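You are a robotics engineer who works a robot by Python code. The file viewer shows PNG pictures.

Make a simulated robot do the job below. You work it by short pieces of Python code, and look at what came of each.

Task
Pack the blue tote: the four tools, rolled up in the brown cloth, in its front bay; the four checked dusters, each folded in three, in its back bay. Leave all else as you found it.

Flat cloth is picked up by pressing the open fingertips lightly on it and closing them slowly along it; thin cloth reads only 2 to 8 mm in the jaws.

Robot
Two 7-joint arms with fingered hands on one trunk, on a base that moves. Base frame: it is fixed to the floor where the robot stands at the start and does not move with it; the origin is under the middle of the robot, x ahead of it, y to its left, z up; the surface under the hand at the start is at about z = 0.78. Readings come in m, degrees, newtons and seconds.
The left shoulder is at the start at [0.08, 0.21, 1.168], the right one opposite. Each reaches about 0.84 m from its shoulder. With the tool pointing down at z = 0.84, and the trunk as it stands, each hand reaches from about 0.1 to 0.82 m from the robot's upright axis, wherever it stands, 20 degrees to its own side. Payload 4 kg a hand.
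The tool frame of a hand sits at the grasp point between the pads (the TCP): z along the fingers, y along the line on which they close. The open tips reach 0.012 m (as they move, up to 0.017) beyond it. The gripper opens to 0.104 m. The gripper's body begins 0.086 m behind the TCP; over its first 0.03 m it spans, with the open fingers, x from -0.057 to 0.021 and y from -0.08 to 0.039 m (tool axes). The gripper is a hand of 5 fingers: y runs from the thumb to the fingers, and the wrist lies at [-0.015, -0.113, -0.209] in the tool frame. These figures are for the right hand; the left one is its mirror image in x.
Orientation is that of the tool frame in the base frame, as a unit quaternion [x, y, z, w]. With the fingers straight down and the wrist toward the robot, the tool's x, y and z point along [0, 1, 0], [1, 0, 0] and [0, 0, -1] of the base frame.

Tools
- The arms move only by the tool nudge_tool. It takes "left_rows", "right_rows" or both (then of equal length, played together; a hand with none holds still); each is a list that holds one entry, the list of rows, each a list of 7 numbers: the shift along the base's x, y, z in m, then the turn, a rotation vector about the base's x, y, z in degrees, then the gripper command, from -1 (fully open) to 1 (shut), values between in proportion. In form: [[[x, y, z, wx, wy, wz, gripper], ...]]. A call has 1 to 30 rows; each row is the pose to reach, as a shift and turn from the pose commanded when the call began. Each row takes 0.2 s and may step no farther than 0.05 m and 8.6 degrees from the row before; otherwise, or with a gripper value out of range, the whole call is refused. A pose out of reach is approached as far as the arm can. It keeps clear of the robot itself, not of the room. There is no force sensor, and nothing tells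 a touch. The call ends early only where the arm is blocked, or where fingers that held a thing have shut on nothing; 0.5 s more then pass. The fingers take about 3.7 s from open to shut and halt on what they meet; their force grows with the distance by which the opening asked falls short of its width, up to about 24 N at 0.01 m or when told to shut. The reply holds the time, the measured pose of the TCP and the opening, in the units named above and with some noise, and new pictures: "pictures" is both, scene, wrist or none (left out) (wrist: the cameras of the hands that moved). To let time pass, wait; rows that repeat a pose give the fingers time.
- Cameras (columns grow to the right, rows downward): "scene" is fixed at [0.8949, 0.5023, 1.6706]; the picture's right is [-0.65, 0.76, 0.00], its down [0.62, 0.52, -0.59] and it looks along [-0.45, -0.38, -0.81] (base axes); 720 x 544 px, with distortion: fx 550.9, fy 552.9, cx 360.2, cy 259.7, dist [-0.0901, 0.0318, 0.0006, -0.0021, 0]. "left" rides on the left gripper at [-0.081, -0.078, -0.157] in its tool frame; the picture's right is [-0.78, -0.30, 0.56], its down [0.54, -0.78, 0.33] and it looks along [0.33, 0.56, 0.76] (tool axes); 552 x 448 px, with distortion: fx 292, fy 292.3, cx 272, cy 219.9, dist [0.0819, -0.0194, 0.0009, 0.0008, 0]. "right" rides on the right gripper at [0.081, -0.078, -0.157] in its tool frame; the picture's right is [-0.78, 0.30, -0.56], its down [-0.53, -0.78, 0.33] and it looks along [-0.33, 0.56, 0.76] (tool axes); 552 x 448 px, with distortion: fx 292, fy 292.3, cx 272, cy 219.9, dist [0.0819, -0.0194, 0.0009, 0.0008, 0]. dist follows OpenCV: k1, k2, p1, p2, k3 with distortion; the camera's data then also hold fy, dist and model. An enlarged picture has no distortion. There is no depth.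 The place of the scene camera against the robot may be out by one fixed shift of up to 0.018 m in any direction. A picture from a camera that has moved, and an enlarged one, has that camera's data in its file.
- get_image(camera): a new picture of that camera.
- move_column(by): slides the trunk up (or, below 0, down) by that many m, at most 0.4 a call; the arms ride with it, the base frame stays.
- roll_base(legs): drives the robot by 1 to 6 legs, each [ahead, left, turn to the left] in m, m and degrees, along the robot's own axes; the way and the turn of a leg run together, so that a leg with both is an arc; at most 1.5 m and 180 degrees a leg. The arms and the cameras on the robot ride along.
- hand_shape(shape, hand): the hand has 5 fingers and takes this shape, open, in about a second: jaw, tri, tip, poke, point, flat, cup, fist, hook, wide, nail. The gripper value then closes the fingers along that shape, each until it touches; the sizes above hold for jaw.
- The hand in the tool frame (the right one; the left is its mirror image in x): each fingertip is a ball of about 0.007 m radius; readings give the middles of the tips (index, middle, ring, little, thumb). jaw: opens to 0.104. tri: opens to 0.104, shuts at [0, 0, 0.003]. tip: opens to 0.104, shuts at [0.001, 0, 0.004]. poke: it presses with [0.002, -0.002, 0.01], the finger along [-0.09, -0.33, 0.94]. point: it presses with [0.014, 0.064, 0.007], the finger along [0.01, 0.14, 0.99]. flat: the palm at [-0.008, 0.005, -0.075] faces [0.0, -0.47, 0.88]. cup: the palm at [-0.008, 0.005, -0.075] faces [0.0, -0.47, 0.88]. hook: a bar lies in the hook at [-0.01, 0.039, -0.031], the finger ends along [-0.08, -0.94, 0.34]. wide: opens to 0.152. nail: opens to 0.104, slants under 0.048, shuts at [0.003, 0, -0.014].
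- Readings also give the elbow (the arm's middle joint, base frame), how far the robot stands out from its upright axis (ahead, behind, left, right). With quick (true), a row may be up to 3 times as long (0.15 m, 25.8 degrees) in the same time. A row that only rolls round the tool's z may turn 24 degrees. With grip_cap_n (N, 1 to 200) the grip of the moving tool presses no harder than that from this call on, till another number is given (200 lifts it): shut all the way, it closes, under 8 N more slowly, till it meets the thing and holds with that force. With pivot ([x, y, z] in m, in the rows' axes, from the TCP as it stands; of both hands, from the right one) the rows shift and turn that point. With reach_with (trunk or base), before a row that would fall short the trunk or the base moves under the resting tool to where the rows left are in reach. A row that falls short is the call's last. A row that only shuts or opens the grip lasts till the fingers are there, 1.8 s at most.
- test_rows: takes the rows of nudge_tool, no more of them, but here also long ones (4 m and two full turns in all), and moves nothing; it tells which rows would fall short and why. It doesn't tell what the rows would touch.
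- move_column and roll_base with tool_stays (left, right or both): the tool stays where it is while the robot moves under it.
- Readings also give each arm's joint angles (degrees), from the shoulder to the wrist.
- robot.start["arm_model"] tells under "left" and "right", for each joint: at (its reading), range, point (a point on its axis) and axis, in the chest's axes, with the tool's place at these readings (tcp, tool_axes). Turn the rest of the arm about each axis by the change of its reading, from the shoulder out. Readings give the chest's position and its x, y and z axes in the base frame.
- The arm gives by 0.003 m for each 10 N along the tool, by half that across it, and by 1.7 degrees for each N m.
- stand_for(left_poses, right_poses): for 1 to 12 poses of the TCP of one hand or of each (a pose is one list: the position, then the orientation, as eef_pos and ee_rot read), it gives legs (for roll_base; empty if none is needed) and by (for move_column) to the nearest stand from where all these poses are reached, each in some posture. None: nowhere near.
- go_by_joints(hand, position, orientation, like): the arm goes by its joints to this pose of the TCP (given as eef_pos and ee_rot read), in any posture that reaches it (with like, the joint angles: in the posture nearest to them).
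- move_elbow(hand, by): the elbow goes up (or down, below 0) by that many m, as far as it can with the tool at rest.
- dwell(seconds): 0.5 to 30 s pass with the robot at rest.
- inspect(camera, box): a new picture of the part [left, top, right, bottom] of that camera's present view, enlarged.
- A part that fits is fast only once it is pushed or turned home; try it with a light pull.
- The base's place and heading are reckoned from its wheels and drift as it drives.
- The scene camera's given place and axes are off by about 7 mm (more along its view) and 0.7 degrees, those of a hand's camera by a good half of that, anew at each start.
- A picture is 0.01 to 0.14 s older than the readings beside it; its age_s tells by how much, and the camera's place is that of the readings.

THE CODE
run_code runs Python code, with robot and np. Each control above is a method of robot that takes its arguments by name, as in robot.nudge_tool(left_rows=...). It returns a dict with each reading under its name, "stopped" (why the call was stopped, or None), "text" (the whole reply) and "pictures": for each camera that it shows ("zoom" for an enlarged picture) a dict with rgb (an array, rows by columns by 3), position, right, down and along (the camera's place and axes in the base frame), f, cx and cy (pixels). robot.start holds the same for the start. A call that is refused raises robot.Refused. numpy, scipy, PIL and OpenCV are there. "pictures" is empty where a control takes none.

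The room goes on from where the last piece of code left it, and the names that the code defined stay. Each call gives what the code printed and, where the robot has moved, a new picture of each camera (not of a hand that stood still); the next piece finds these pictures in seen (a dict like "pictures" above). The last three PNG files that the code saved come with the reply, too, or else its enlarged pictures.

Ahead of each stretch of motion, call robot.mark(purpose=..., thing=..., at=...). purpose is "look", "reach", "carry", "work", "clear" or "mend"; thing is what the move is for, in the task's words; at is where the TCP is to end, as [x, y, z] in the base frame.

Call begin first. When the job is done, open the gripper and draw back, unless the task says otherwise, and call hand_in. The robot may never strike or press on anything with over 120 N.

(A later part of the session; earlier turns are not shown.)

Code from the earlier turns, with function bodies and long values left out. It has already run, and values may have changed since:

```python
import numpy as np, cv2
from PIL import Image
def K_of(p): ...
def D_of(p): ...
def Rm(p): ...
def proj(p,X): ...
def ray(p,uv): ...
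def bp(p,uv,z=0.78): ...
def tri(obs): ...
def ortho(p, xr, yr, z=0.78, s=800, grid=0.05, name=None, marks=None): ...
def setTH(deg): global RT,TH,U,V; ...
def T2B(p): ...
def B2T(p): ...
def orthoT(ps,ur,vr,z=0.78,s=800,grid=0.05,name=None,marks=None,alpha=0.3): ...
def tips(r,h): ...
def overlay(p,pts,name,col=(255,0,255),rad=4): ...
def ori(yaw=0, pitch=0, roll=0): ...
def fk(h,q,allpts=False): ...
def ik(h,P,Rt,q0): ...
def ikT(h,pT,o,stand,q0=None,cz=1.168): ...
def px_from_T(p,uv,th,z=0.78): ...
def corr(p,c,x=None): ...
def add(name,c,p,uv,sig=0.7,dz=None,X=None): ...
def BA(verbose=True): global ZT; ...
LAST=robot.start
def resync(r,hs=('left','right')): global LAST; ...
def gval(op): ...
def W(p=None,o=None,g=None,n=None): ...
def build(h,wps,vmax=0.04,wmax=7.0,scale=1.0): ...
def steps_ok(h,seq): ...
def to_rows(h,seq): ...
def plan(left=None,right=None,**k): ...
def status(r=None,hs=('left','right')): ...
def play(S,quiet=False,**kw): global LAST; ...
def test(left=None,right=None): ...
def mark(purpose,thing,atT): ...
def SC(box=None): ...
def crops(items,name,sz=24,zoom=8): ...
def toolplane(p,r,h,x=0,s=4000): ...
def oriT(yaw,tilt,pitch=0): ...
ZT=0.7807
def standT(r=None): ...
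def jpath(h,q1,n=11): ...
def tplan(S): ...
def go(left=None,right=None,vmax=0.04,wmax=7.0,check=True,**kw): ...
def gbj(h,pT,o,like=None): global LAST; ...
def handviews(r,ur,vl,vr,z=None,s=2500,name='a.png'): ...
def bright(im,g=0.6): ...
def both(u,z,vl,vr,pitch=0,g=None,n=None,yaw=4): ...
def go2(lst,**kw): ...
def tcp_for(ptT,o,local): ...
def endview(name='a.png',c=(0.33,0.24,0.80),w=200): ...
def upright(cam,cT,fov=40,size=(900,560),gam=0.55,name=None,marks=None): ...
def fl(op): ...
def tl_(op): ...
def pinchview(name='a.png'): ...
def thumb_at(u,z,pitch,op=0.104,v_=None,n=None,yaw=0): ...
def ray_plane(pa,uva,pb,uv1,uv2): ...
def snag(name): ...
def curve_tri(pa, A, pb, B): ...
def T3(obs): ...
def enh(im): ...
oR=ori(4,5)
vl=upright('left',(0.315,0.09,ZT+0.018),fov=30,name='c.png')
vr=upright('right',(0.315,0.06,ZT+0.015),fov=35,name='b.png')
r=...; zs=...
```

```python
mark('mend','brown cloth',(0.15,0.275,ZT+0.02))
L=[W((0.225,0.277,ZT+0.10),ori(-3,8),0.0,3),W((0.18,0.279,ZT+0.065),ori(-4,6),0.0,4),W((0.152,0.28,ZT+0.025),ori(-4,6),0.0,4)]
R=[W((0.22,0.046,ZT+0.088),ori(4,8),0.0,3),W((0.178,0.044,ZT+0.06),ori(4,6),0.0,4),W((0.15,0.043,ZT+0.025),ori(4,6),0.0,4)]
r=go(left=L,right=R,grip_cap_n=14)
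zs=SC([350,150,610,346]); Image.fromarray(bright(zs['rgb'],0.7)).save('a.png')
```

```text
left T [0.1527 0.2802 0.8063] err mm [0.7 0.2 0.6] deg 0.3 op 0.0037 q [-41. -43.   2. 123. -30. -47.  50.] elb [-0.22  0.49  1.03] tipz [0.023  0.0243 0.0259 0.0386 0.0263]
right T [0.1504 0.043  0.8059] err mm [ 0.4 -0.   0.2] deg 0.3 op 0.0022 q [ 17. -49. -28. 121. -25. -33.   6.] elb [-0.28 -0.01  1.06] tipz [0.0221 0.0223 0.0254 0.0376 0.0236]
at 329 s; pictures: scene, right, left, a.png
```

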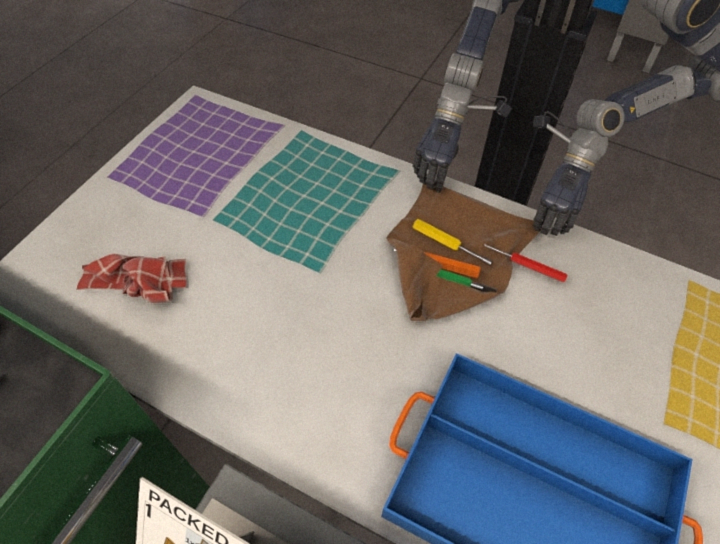

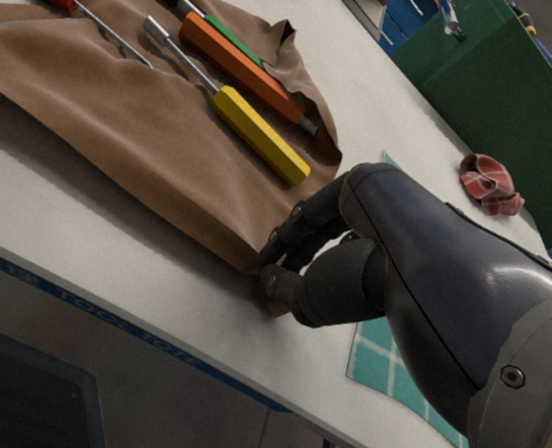

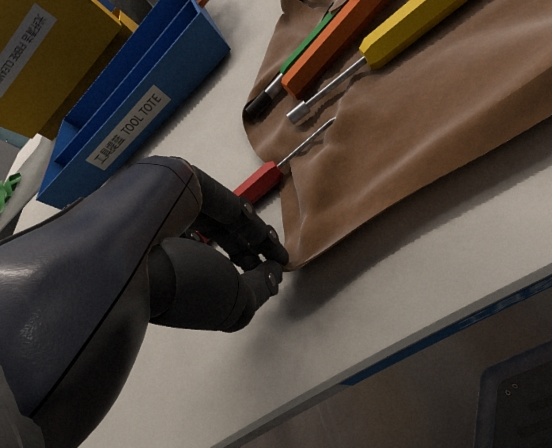

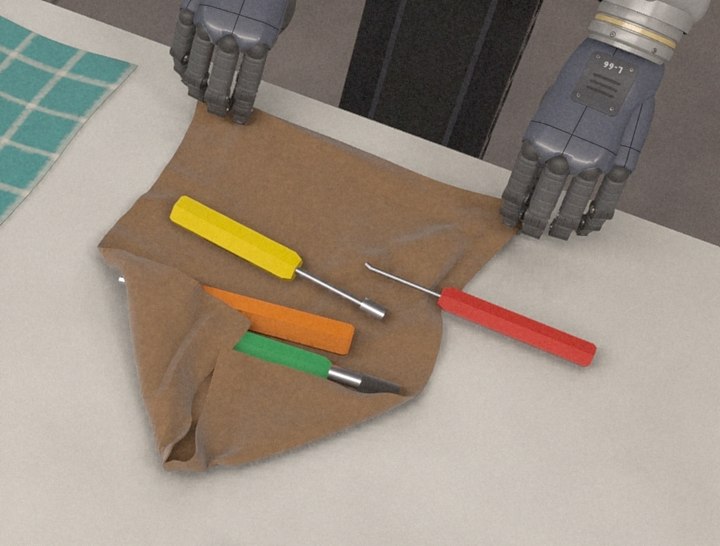

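```python
zs=SC([350,150,610,346])
hk=B2T(bp(zs,np.array([[368,266]]),z=ZT+0.011))[0]; print(hk)
vl=upright('left',hk,fov=16,name='b.png')
vr=upright('right',hk,fov=16,name='c.png')
ps=SC(); c=proj(ps,T2B(np.array([hk])))[0]
z2=SC([int(c[0]-24),int(c[1]-18),int(c[0]+24),int(c[1]+18)]); Image.fromarray(bright(z2['rgb'],0.7)).save('a.png')
for nm,pts in dict(red=[(443,297),(592,356)],yel=[(176,207),(298,267),(383,314)],org=[(350,338),(215,297),(120,280)],grn=[(238,342),(330,372),(398,390)]).items():
    print(nm,B2T(bp(zs,np.array(pts),z=ZT+0.013))[:,:2].round(4).tolist())
```

```text
[0.2461 0.1932 0.7917]
red [[0.2489, 0.2526], [0.249, 0.3646]]
yel [[0.2633, 0.042], [0.2735, 0.1472], [0.2847, 0.2186]]
org [[0.3164, 0.2047], [0.3286, 0.1033], [0.3475, 0.0344]]
grn [[0.358, 0.1342], [0.3511, 0.2025], [0.3427, 0.2506]]
at 329 s; pictures: b.png, c.png, a.png
```

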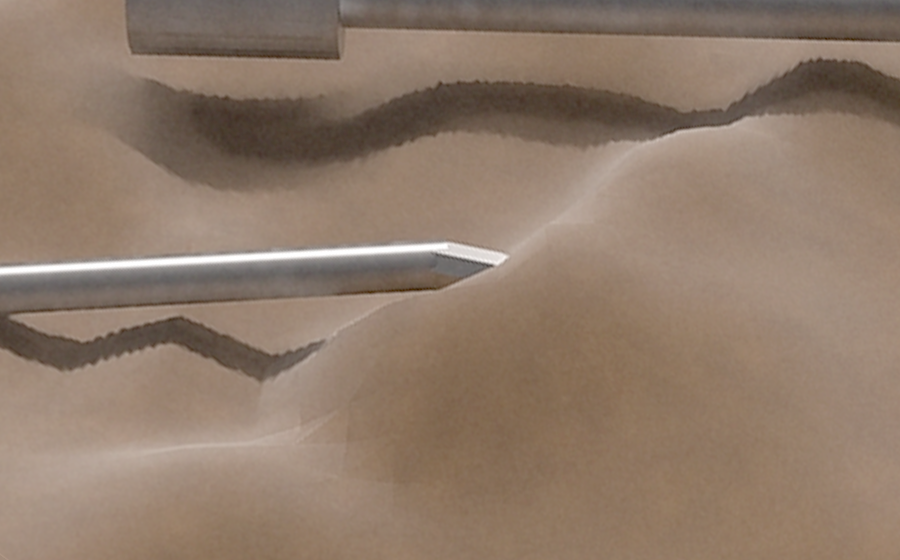

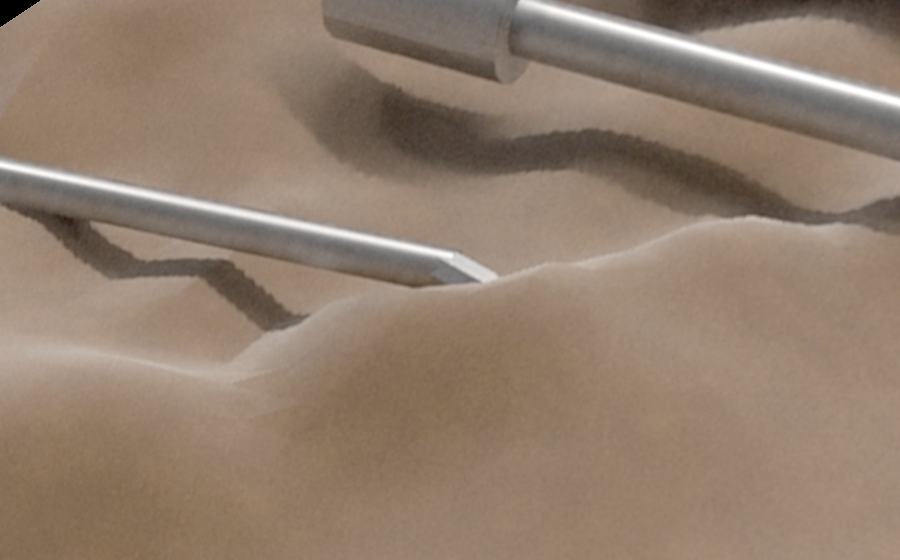

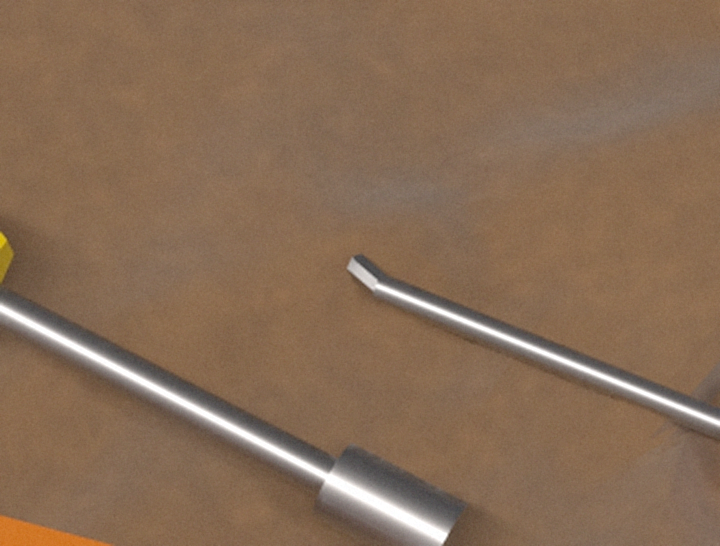

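```python
oP=ori(70,30); pin=(0.214,0.200)
pP=lambda z: tcp_for((pin[0],pin[1],ZT+z),oP,tl_(0.03))
mark('mend','red tool',(0.249,0.30,0.792))
L=[W((0.152,0.28,ZT+0.018),None,0.03,4),W((0.148,0.283,ZT+0.05),ori(-3,4),0.04,3),W((0.23,0.305,ZT+0.075),ori(0,2),0.045,4),W((0.249,0.305,ZT+0.06),ori(0,0.8),0.045,2),W(None,None,None,6)]
R=[W((0.15,0.043,ZT+0.018),None,0.03,4),W((0.146,0.043,ZT+0.05),ori(8,8),0.03,3),W(pP(0.07)+[-0.02,-0.06,0],ori(45,20),0.03,7),W(pP(0.03),oP,0.03,5)]
r=go(left=L,right=R,grip_cap_n=12)
zs=SC([350,150,610,346]); Image.fromarray(bright(zs['rgb'],0.7)).save('a.png')
handviews(r,(0.14,0.32),(0.16,0.38),(0.10,0.30),z=ZT+0.012,name='b.png')
print(B2T(tips(r,'right'))-[0,0,ZT])
```

```text
left T [0.2495 0.3053 0.8409] err mm [0.5 0.3 0.2] deg 0.3 op 0.044 q [-45. -20.  28. 121.  -4. -67.  22.] elb [-0.14  0.42  0.96] tipz [0.0561 0.0572 0.0611 0.0719 0.0569]
right T [0.22   0.2173 0.8239] err mm [-0.2  0.1 -0.2] deg 0.2 op 0.0289 q [-30. -10.   6.  97.  62. -48. -72.] elb [-0.11 -0.11  0.95] tipz [0.0509 0.0507 0.0549 0.0659 0.0292]
[[0.2215 0.2392 0.0509]
 [0.2378 0.233  0.0507]
 [0.2524 0.2266 0.0549]
 [0.2661 0.2173 0.0659]
 [0.2142 0.1992 0.0292]]
at 335 s; pictures: scene, right, left, a.png, b.png
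```

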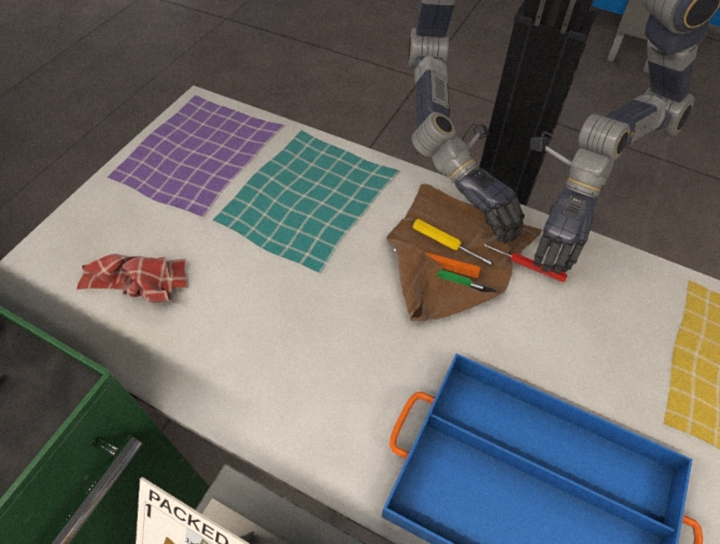

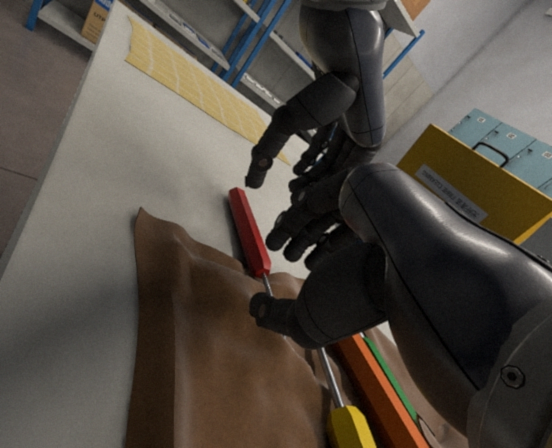

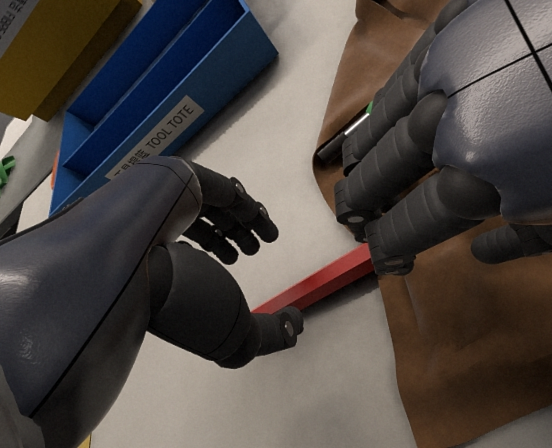

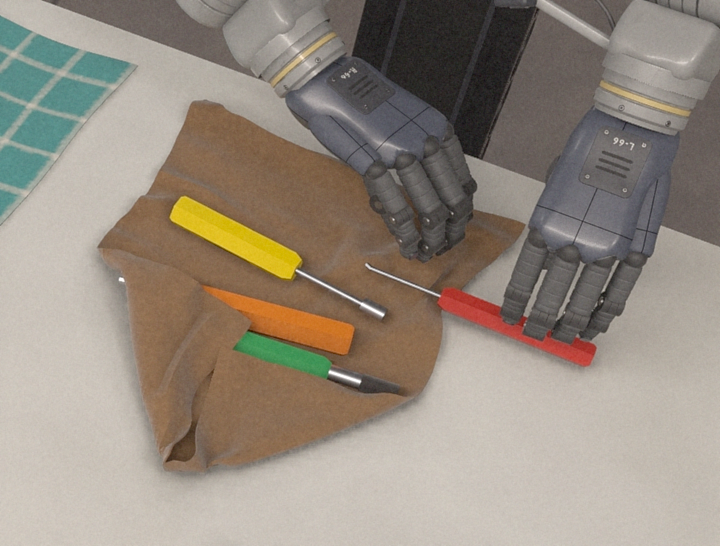

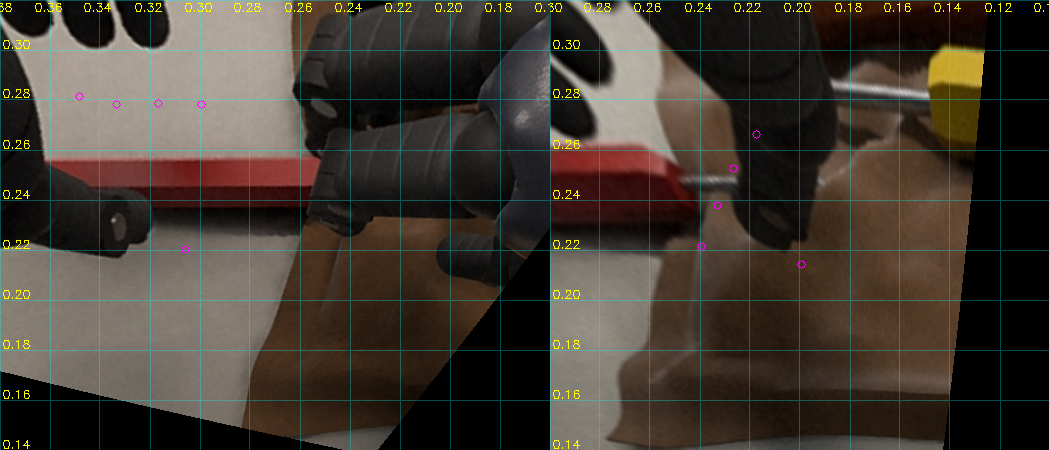

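```python
pP=lambda z,op=0.045: tcp_for((pin[0],pin[1],ZT+z),oP,tl_(op))
L=[W((0.2475,0.305,0.7925),ori(0,0.8),0.04,5),W(None,None,0.0,8)]
R=[W(pP(0.014),oP,0.045,4),W(pP(0.008),oP,0.045,3)]
r=go(left=L,right=R,grip_cap_n=11)
r=go(left=[W((0.2475,0.303,0.7955),None,0.0,2),W((0.268,0.296,0.7975),None,0.0,5)],grip_cap_n=11)
ps=SC(); c=proj(ps,T2B(np.array([[0.255,0.19,ZT+0.012]])))[0]
z2=SC([int(c[0]-36),int(c[1]-27),int(c[0]+36),int(c[1]+27)]); Image.fromarray(bright(z2['rgb'],0.7)).save('a.png')
vr=upright('right',(0.255,0.19,ZT+0.012),fov=30,name='b.png')
```

```text
left T [0.2468 0.3054 0.7931] err mm [-0.7  0.4  0.6] deg 0.2 op 0.0189 q [-44. -22.  24. 113.  -6. -57.  26.] elb [-0.15  0.43  0.97] tipz [0.0089 0.0095 0.0125 0.0247 0.0097]
right T [0.2226 0.2227 0.8076] err mm [ 0.2 -0.5  1.7] deg 0.3 op 0.0444 q [-30.  -9.   5.  93.  64. -46. -75.] elb [-0.1  -0.1   0.94] tipz [0.0385 0.0382 0.0417 0.0536 0.0092]
left T [0.2676 0.296  0.7981] err mm [-0.4 -0.   0.6] deg 0.1 op 0.0174 q [-44. -17.  26. 111.  -7. -60.  23.] elb [-0.13  0.41  0.96] tipz [0.0149 0.0145 0.0168 0.0297 0.0142]
at 342 s; pictures: scene, right, left, a.png, b.png
```

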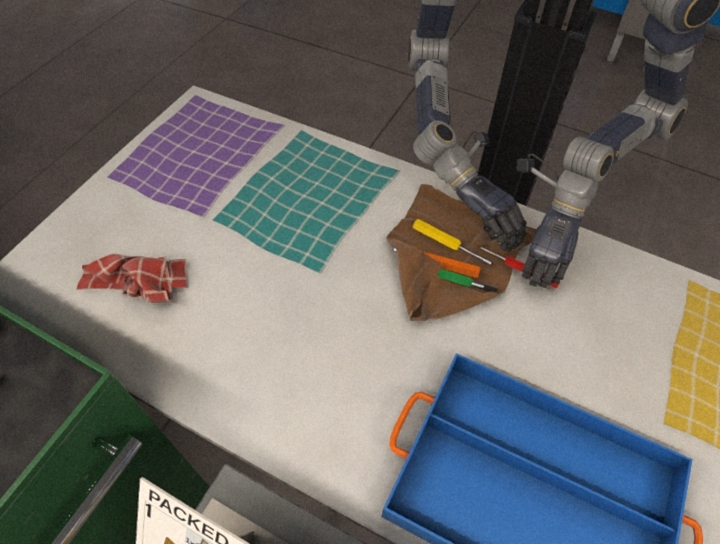

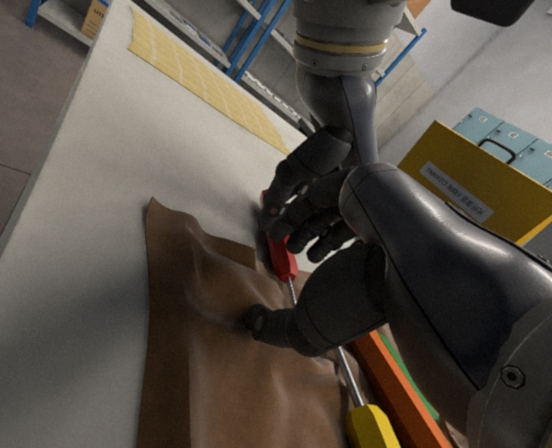

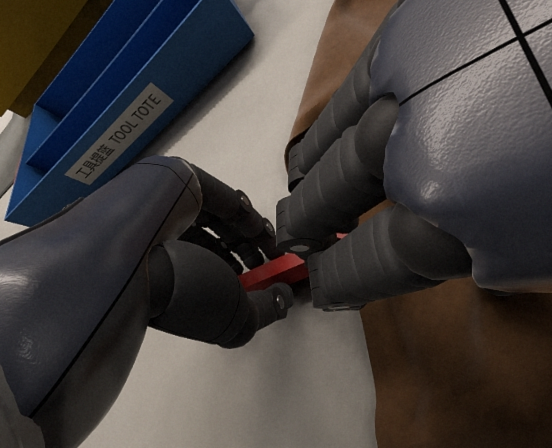

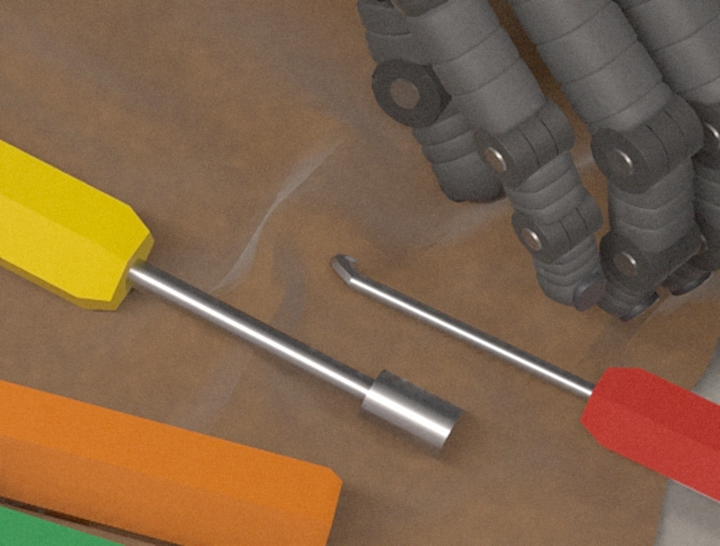

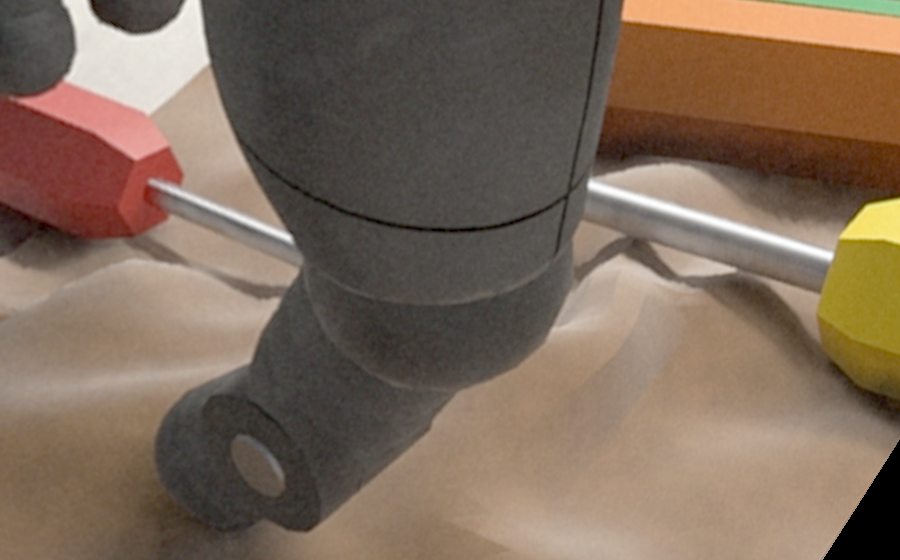

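```python
r=go(left=[W((0.281,0.295,0.809),None,0.0,5)],grip_cap_n=11)
z2=SC([int(c[0]-36),int(c[1]-27),int(c[0]+36),int(c[1]+27)]); Image.fromarray(bright(z2['rgb'],0.7)).save('a.png')
vr=upright('right',(0.265,0.19,ZT+0.016),fov=30,name='b.png')
```

```text
left T [0.2806 0.2952 0.8095] err mm [-0.4  0.2  0.5] deg 0.2 op 0.0067 q [-44. -13.  28. 111.  -6. -63.  20.] elb [-0.12  0.4   0.95] tipz [0.0258 0.0241 0.0288 0.04   0.027 ]
at 347 s; pictures: scene, left, a.png, b.png
```

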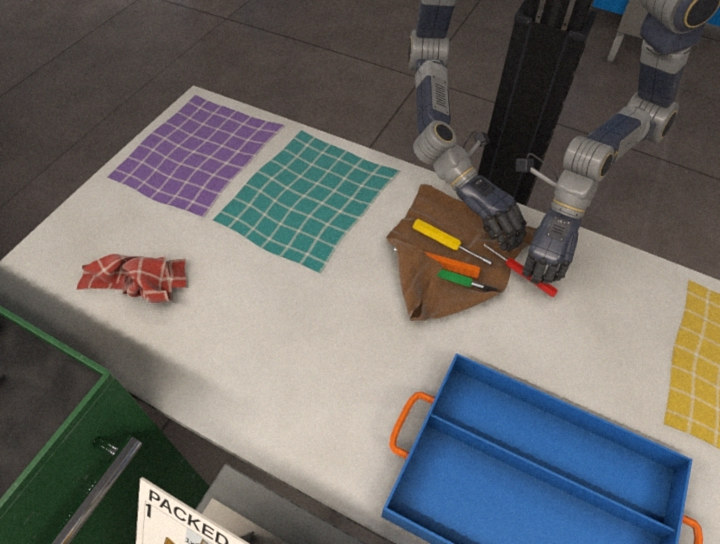

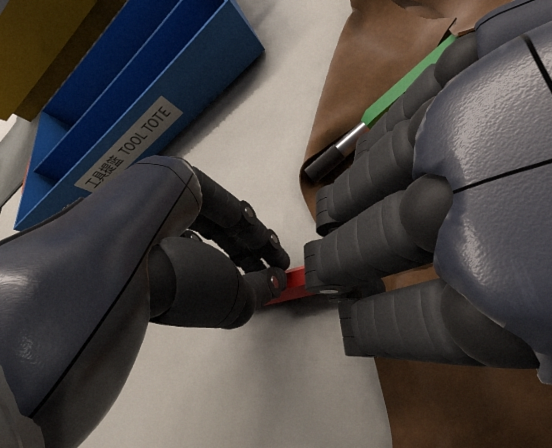

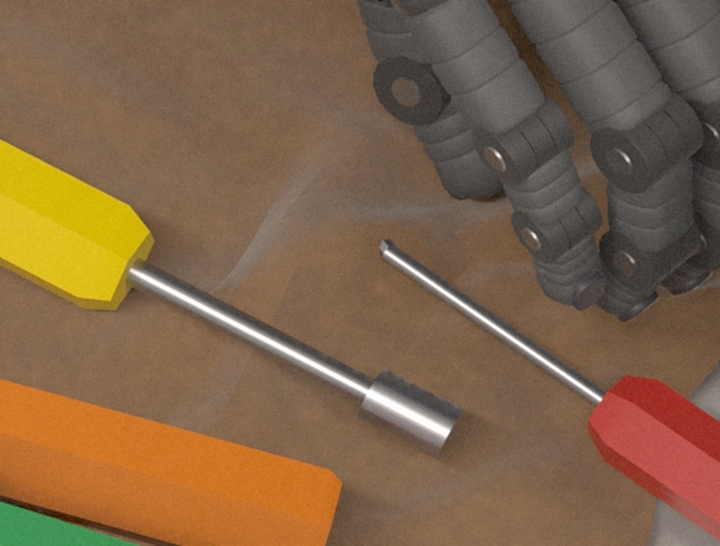

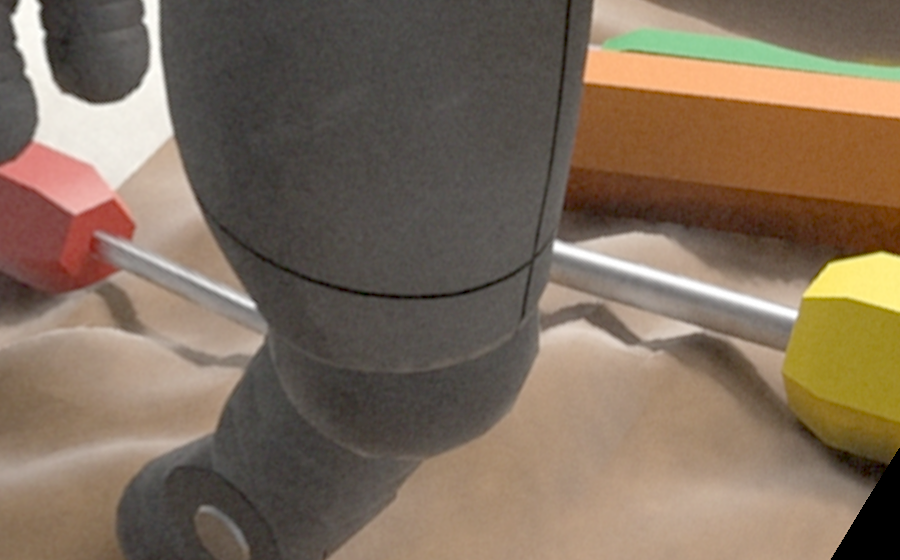

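```python
zs=SC([430,205,590,326]); Image.fromarray(bright(zs['rgb'],0.7)).save('a.png')
print(B2T(bp(z2,np.array([[387,252],[600,403],[440,432],[135,268]]),z=ZT+0.011))[:,:2].round(4))
print(LAST['right_fingertips'])
```

```text
[[0.246  0.1921]
 [0.2622 0.2439]
 [0.2845 0.2176]
 [0.2746 0.1475]]
[[0.0062, 0.0301, 0.0039], [-0.0109, 0.029, 0.0036], [-0.0282, 0.0302, 0.0002], [-0.0425, 0.0317, -0.0126], [0.0002, -0.031, 0.003]]
at 347 s; pictures: a.png
```

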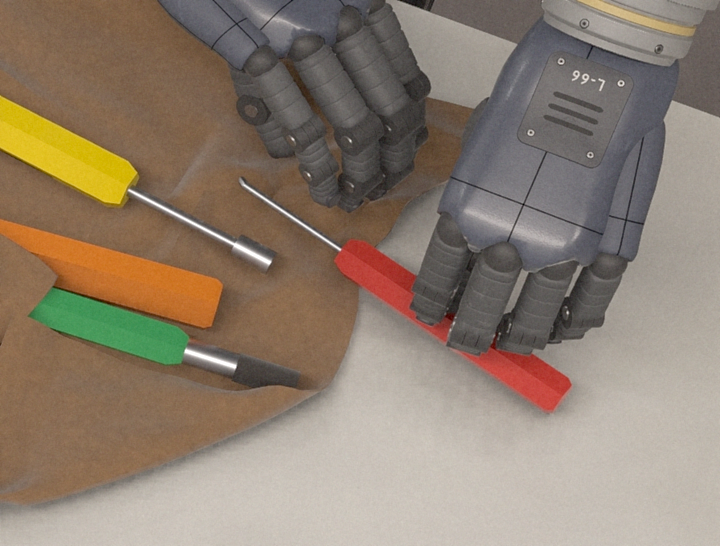

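```python
oF=ori(53,0.5); opF=0.101
thF=np.array([0.2398,0.2188])
pF=lambda z,d=(0,0): tcp_for((thF[0]+d[0],thF[1]+d[1],ZT+z),oF,tl_(opF))
oC=ori(-45,22)
mark('mend','red tool',tuple(pF(0.0105)))
L=[W(None,None,0.03,3),W((0.283,0.305,0.85),None,0.035,3),W((0.21,0.33,0.86),ori(-25,12),0.035,4),W((0.145,0.29,ZT+0.06),oC,0.035,4)]
R=[W(None,None,None,3),W(pP(0.04),oP,0.05,3),W(None,None,0.06,2),W(pF(0.06)+[0,-0.02,0],ori(58,10),0.09,5),W(pF(0.045),oF,opF,3)]
r=go(left=L,right=R,grip_cap_n=24)
zs=SC([430,180,590,301]); Image.fromarray(bright(zs['rgb'],0.7)).save('a.png')
handviews(r,(0.10,0.36),(0.18,0.36),(0.16,0.38),z=ZT+0.008,name='b.png',s=2200)
vl=upright('left',(0.15,0.275,ZT+0.006),fov=30,name='c.png')
```

```text
left T [0.1445 0.2912 0.8408] err mm [-0.5  1.2  0.1] deg 0.3 op 0.0333 q [-53. -62.  28. 119.  99. -17. -81.] elb [-0.22  0.56  1.11] tipz [0.0656 0.0656 0.0701 0.0809 0.0475]
right T [0.2747 0.2652 0.8288] err mm [0.  0.1 0.1] deg 0.4 op 0.0969 q [-39.  16.  -3.  88.   8. -67. -11.] elb [ 0.   -0.03  0.94] tipz [0.0457 0.0447 0.0486 0.0684 0.0461]
at 353 s; pictures: scene, right, left, a.png, b.png, c.png
```

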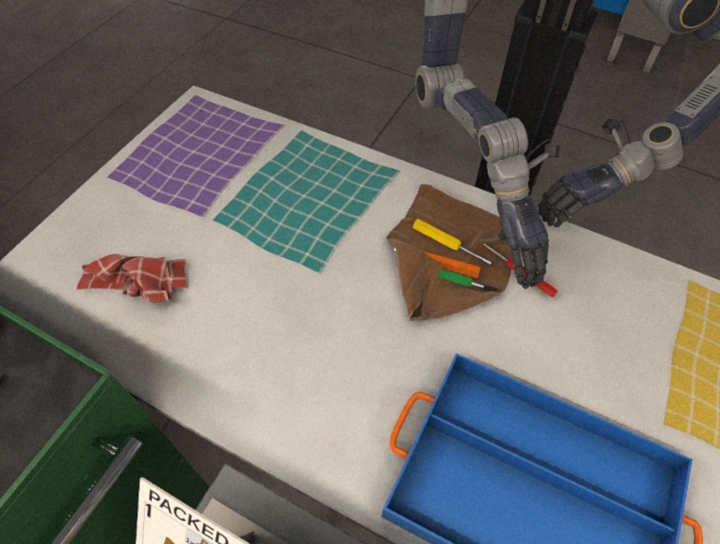

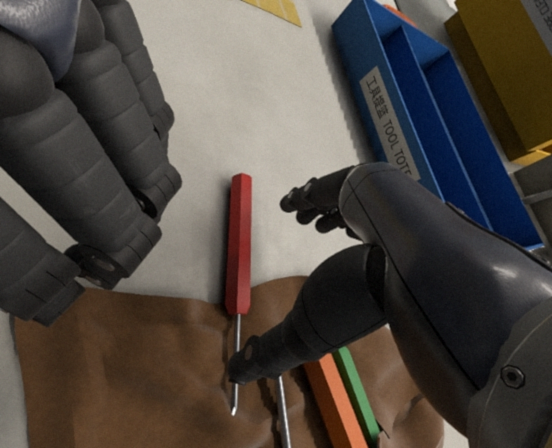

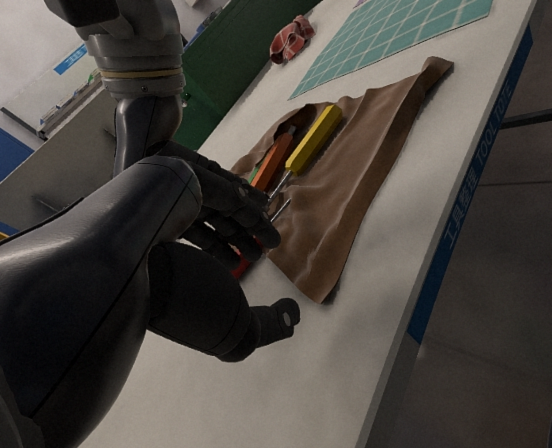

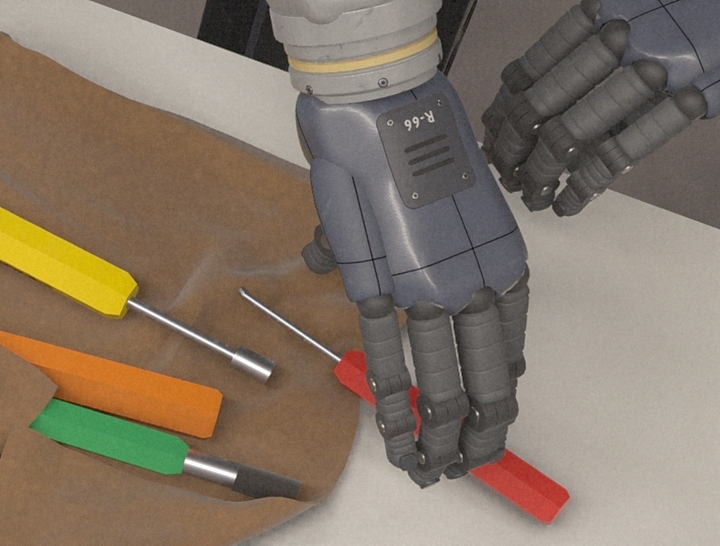

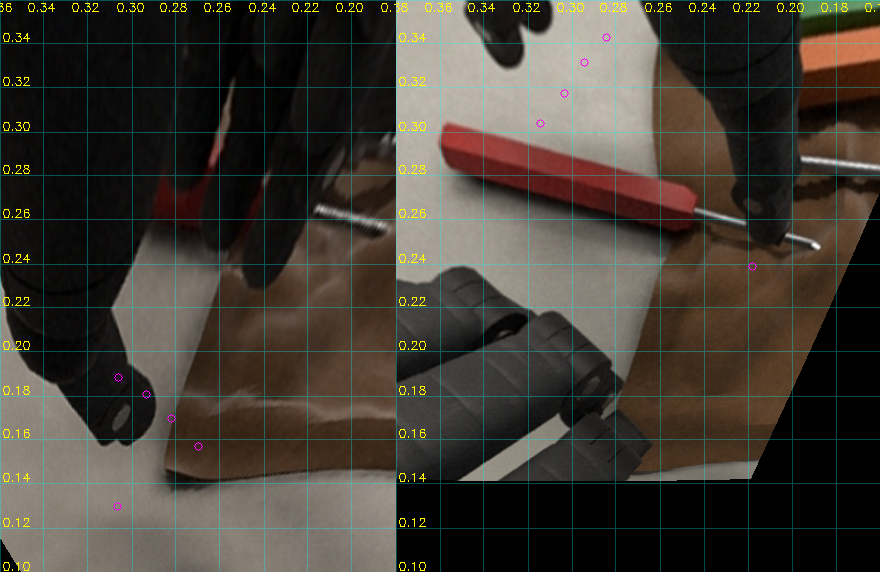

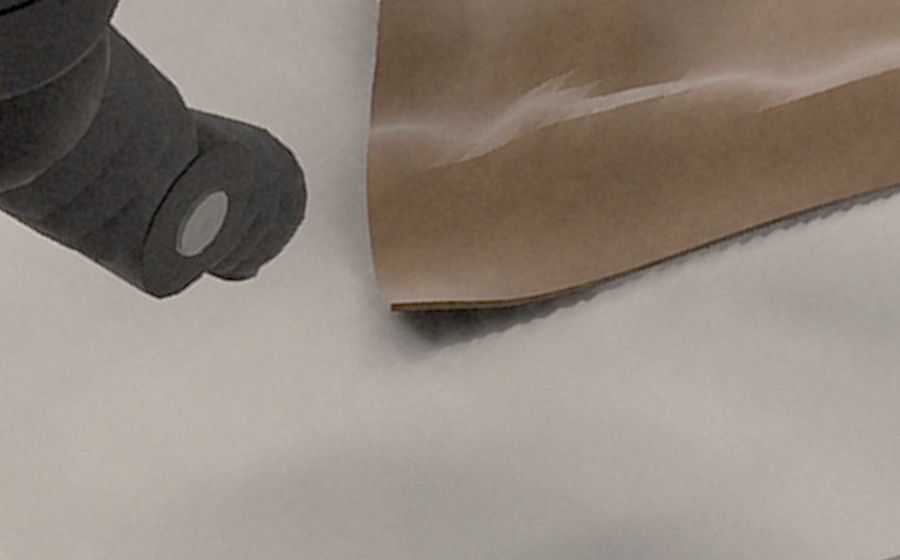

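```python
vl0=vl
r=go(left=[W(tcp_for((0.134,0.295,ZT+0.0078),oC,tl_(0.025)),oC,0.025,5)],grip_cap_n=18)
vl=upright('left',(0.15,0.275,ZT+0.006),fov=30,name='c.png')
print(B2T(tips(r,'left'))-[0,0,ZT])
```

```text
left T [0.146  0.2831 0.7988] err mm [-0.4  0.6  0.5] deg 0.3 op 0.0263 q [-48. -54.  24. 111. 101. -20. -90.] elb [-0.22  0.53  1.08] tipz [0.0218 0.0216 0.0257 0.0378 0.01  ]
[[0.1564 0.2644 0.0218]
 [0.1682 0.276  0.0216]
 [0.1785 0.2886 0.0257]
 [0.1878 0.3009 0.0378]
 [0.1352 0.2933 0.01  ]]
at 355 s; pictures: scene, right, left, c.png
```

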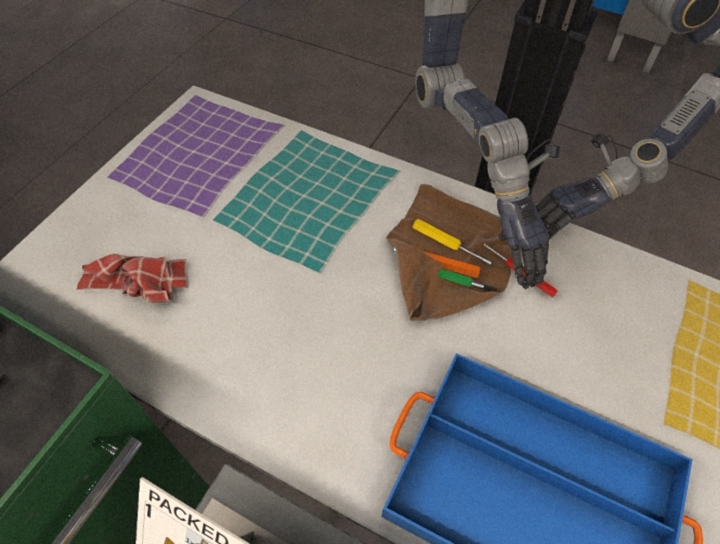

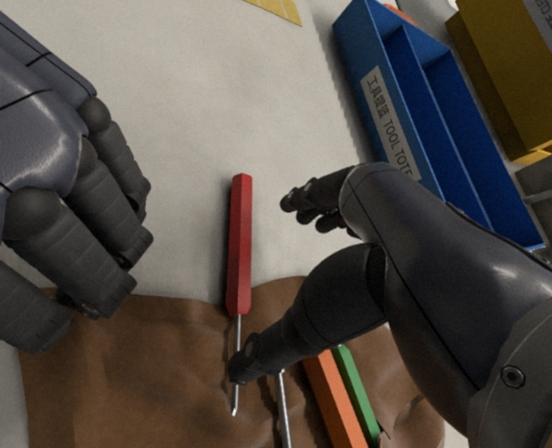

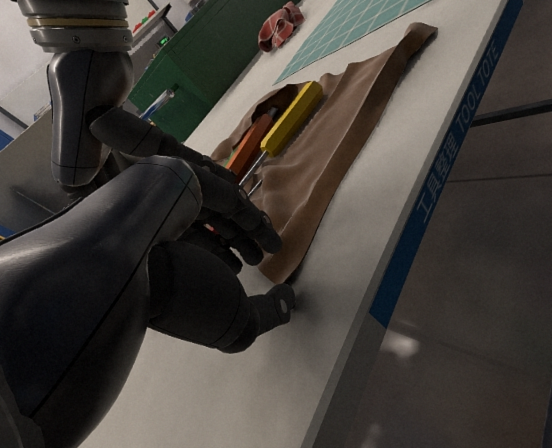

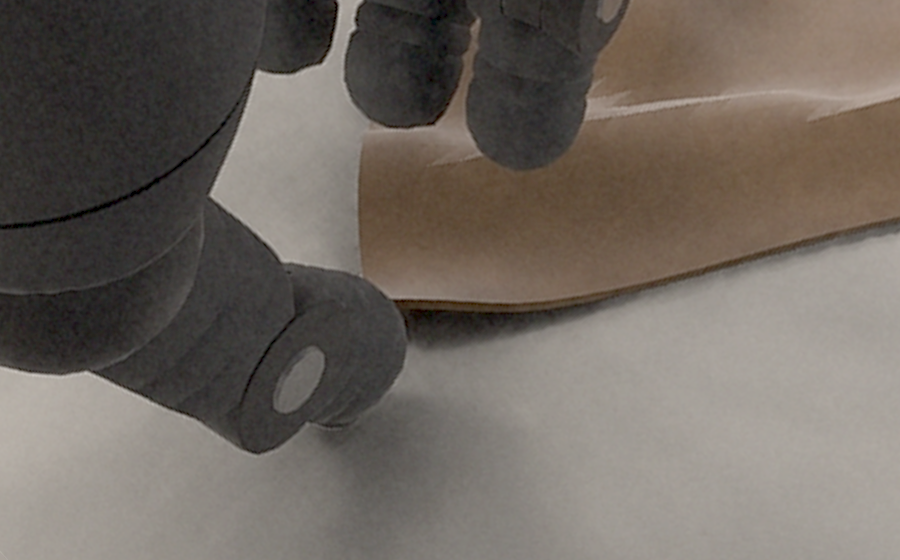

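```python
oC2=ori(-45,2.5)
mark('mend','brown cloth',(0.156,0.270,0.7917))
r=go(left=[W((0.153,0.274,ZT+0.024),ori(-45,10),0.04,3),W((0.156,0.270,ZT+0.017),oC2,0.042,3),W((0.156,0.270,0.7915),oC2,0.042,2),W((0.156,0.270,0.7915),ori(-45,3),0.0,13),W(None,None,0.0,2)],grip_cap_n=20)
vl=upright('left',(0.155,0.27,ZT+0.008),fov=30,name='c.png')
```

```text
left T [0.1553 0.2705 0.792 ] err mm [-0.7  0.5  0.5] deg 0.4 op 0.0019 q [-46. -40.  26. 118.  37. -46. -32.] elb [-0.2   0.49  1.02] tipz [0.0075 0.0092 0.0115 0.0231 0.0134]
at 360 s; pictures: scene, left, c.png
```

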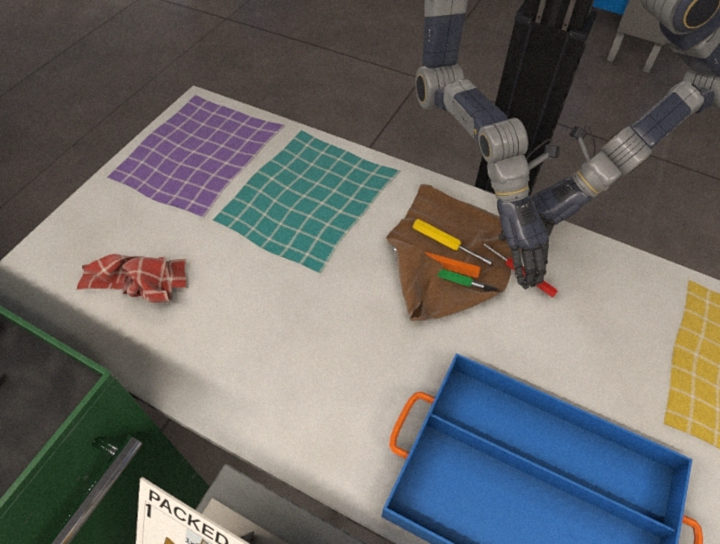

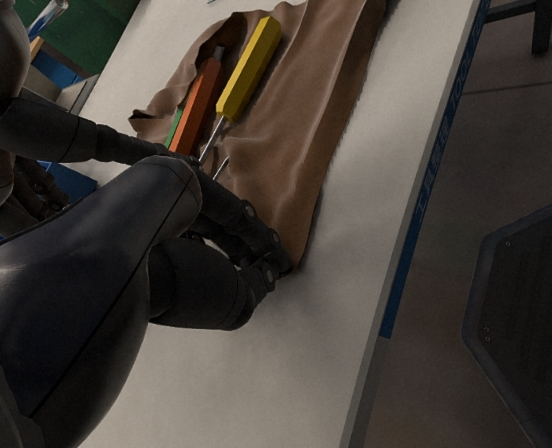

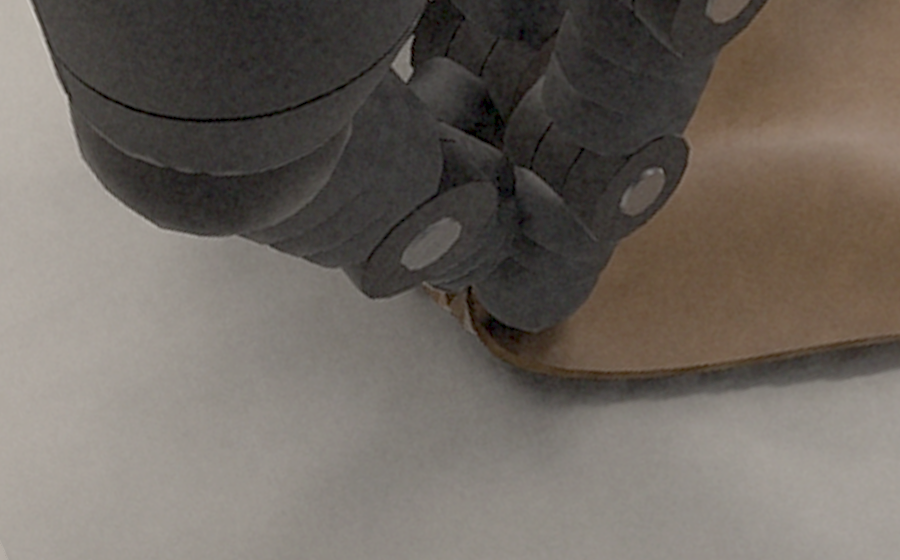

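```python
r=go(left=[W((0.155,0.268,ZT+0.024),ori(-45,18),0.0,4)],grip_cap_n=20)
vl=upright('left',(0.155,0.27,ZT+0.016),fov=30,name='c.png')
handviews(r,(0.16,0.36),None,(0.14,0.38),z=ZT+0.011,name='b.png',s=3000)
```

```text
left T [0.1552 0.2687 0.8051] err mm [0.2 0.7 0.4] deg 0.2 op 0.0 q [-56. -53.  25. 115.  68. -17. -53.] elb [-0.2   0.55  1.07] tipz [0.0222 0.024  0.0256 0.0372 0.0267]
at 362 s; pictures: scene, left, c.png, b.png
```

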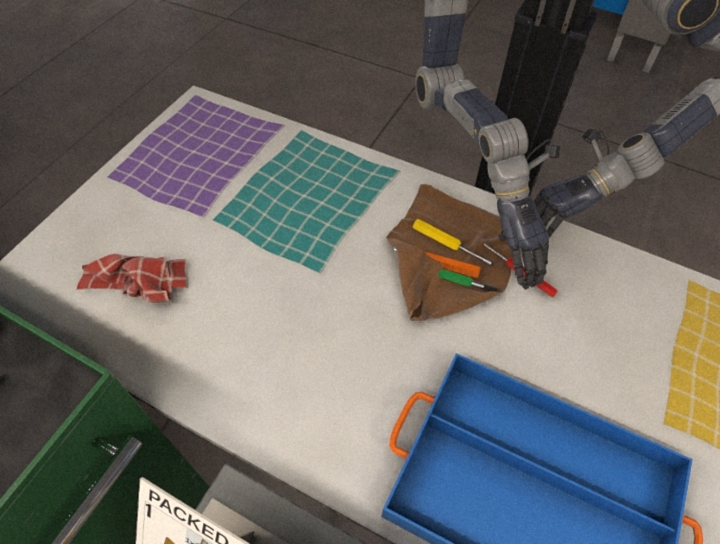

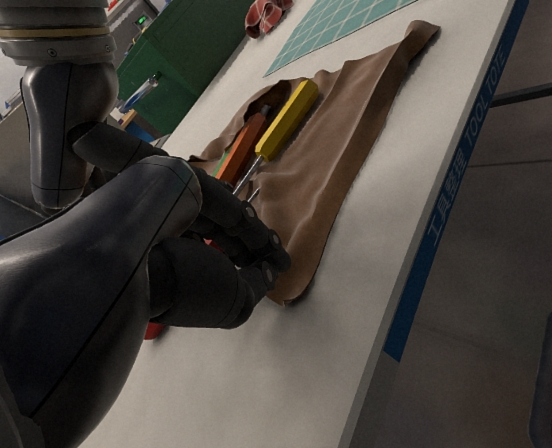

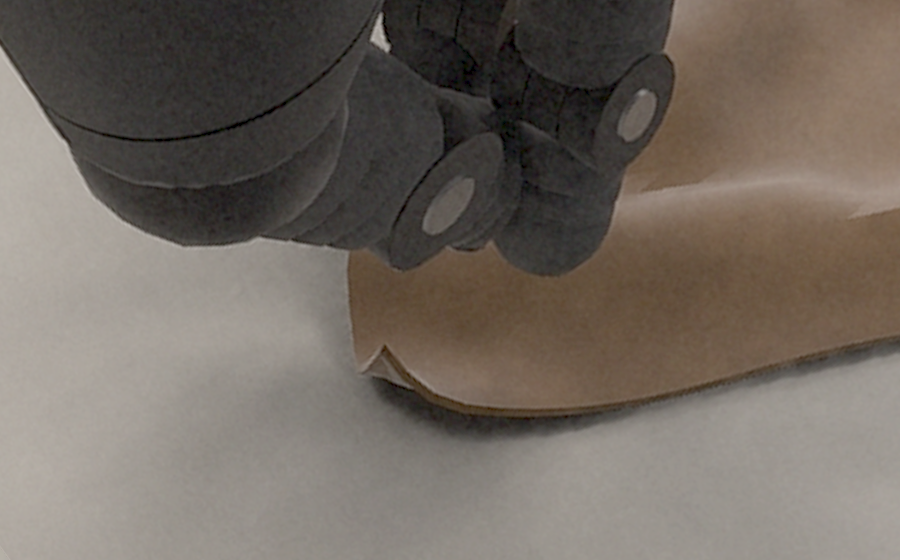

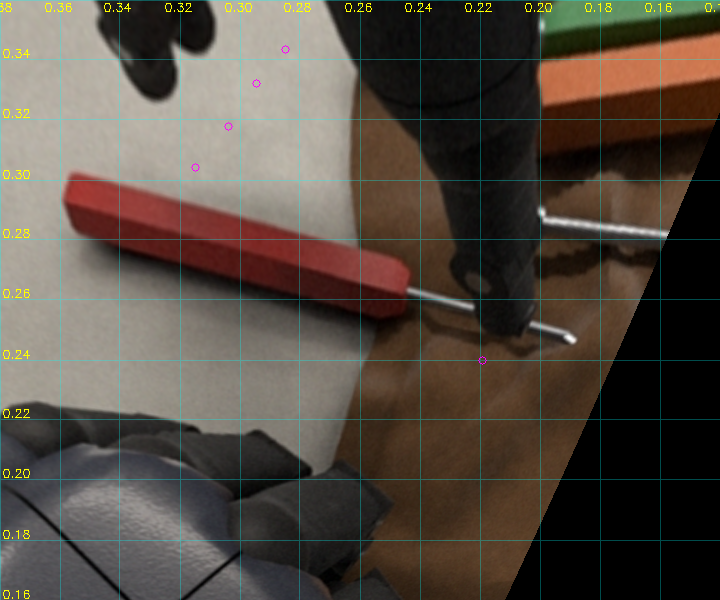

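```python
oQ=ori(-50,30); pq=(0.168,0.217)
pQ=lambda z: tcp_for((pq[0],pq[1],ZT+z),oQ,tl_(0.02))
mark('mend','red tool',tuple(pF(0.0105)))
L=[W(pQ(0.024),oQ,0.02,5),W(pQ(0.0055),oQ,0.02,3)]
R=[W(None,None,None,3),W(pF(0.0108),oF,opF,5)]
r=go(left=L,right=R,grip_cap_n=24)
print(B2T(tips(r,'right'))-[0,0,ZT])
vr=upright('right',(0.25,0.20,ZT+0.01),fov=26,name='b.png')
vl=upright('left',(0.25,0.195,ZT+0.01),fov=22,name='c.png')
z2=SC([int(c[0]-36),int(c[1]-27),int(c[0]+36),int(c[1]+27)]); Image.fromarray(bright(z2['rgb'],0.7)).save('a.png')
```

```text
left T [0.1766 0.2072 0.7995] err mm [-0.3  0.8  2.4] deg 0.3 op 0.02 q [-51. -42.  21. 105. 105. -20. -98.] elb [-0.19  0.51  1.03] tipz [0.0239 0.0244 0.0281 0.0383 0.0096]
right T [0.2749 0.2659 0.7951] err mm [0.2 0.8 0.6] deg 0.2 op 0.1014 q [-39.  15.  -3.  83.   8. -60. -12.] elb [-0.   -0.04  0.94] tipz [0.0119 0.0109 0.0148 0.0346 0.0119]
[[0.3039 0.315  0.0119]
 [0.3178 0.3041 0.0109]
 [0.332  0.2948 0.0148]
 [0.3433 0.285  0.0346]
 [0.2398 0.2195 0.0119]]
at 364 s; pictures: scene, right, left, b.png, c.png, a.png
```

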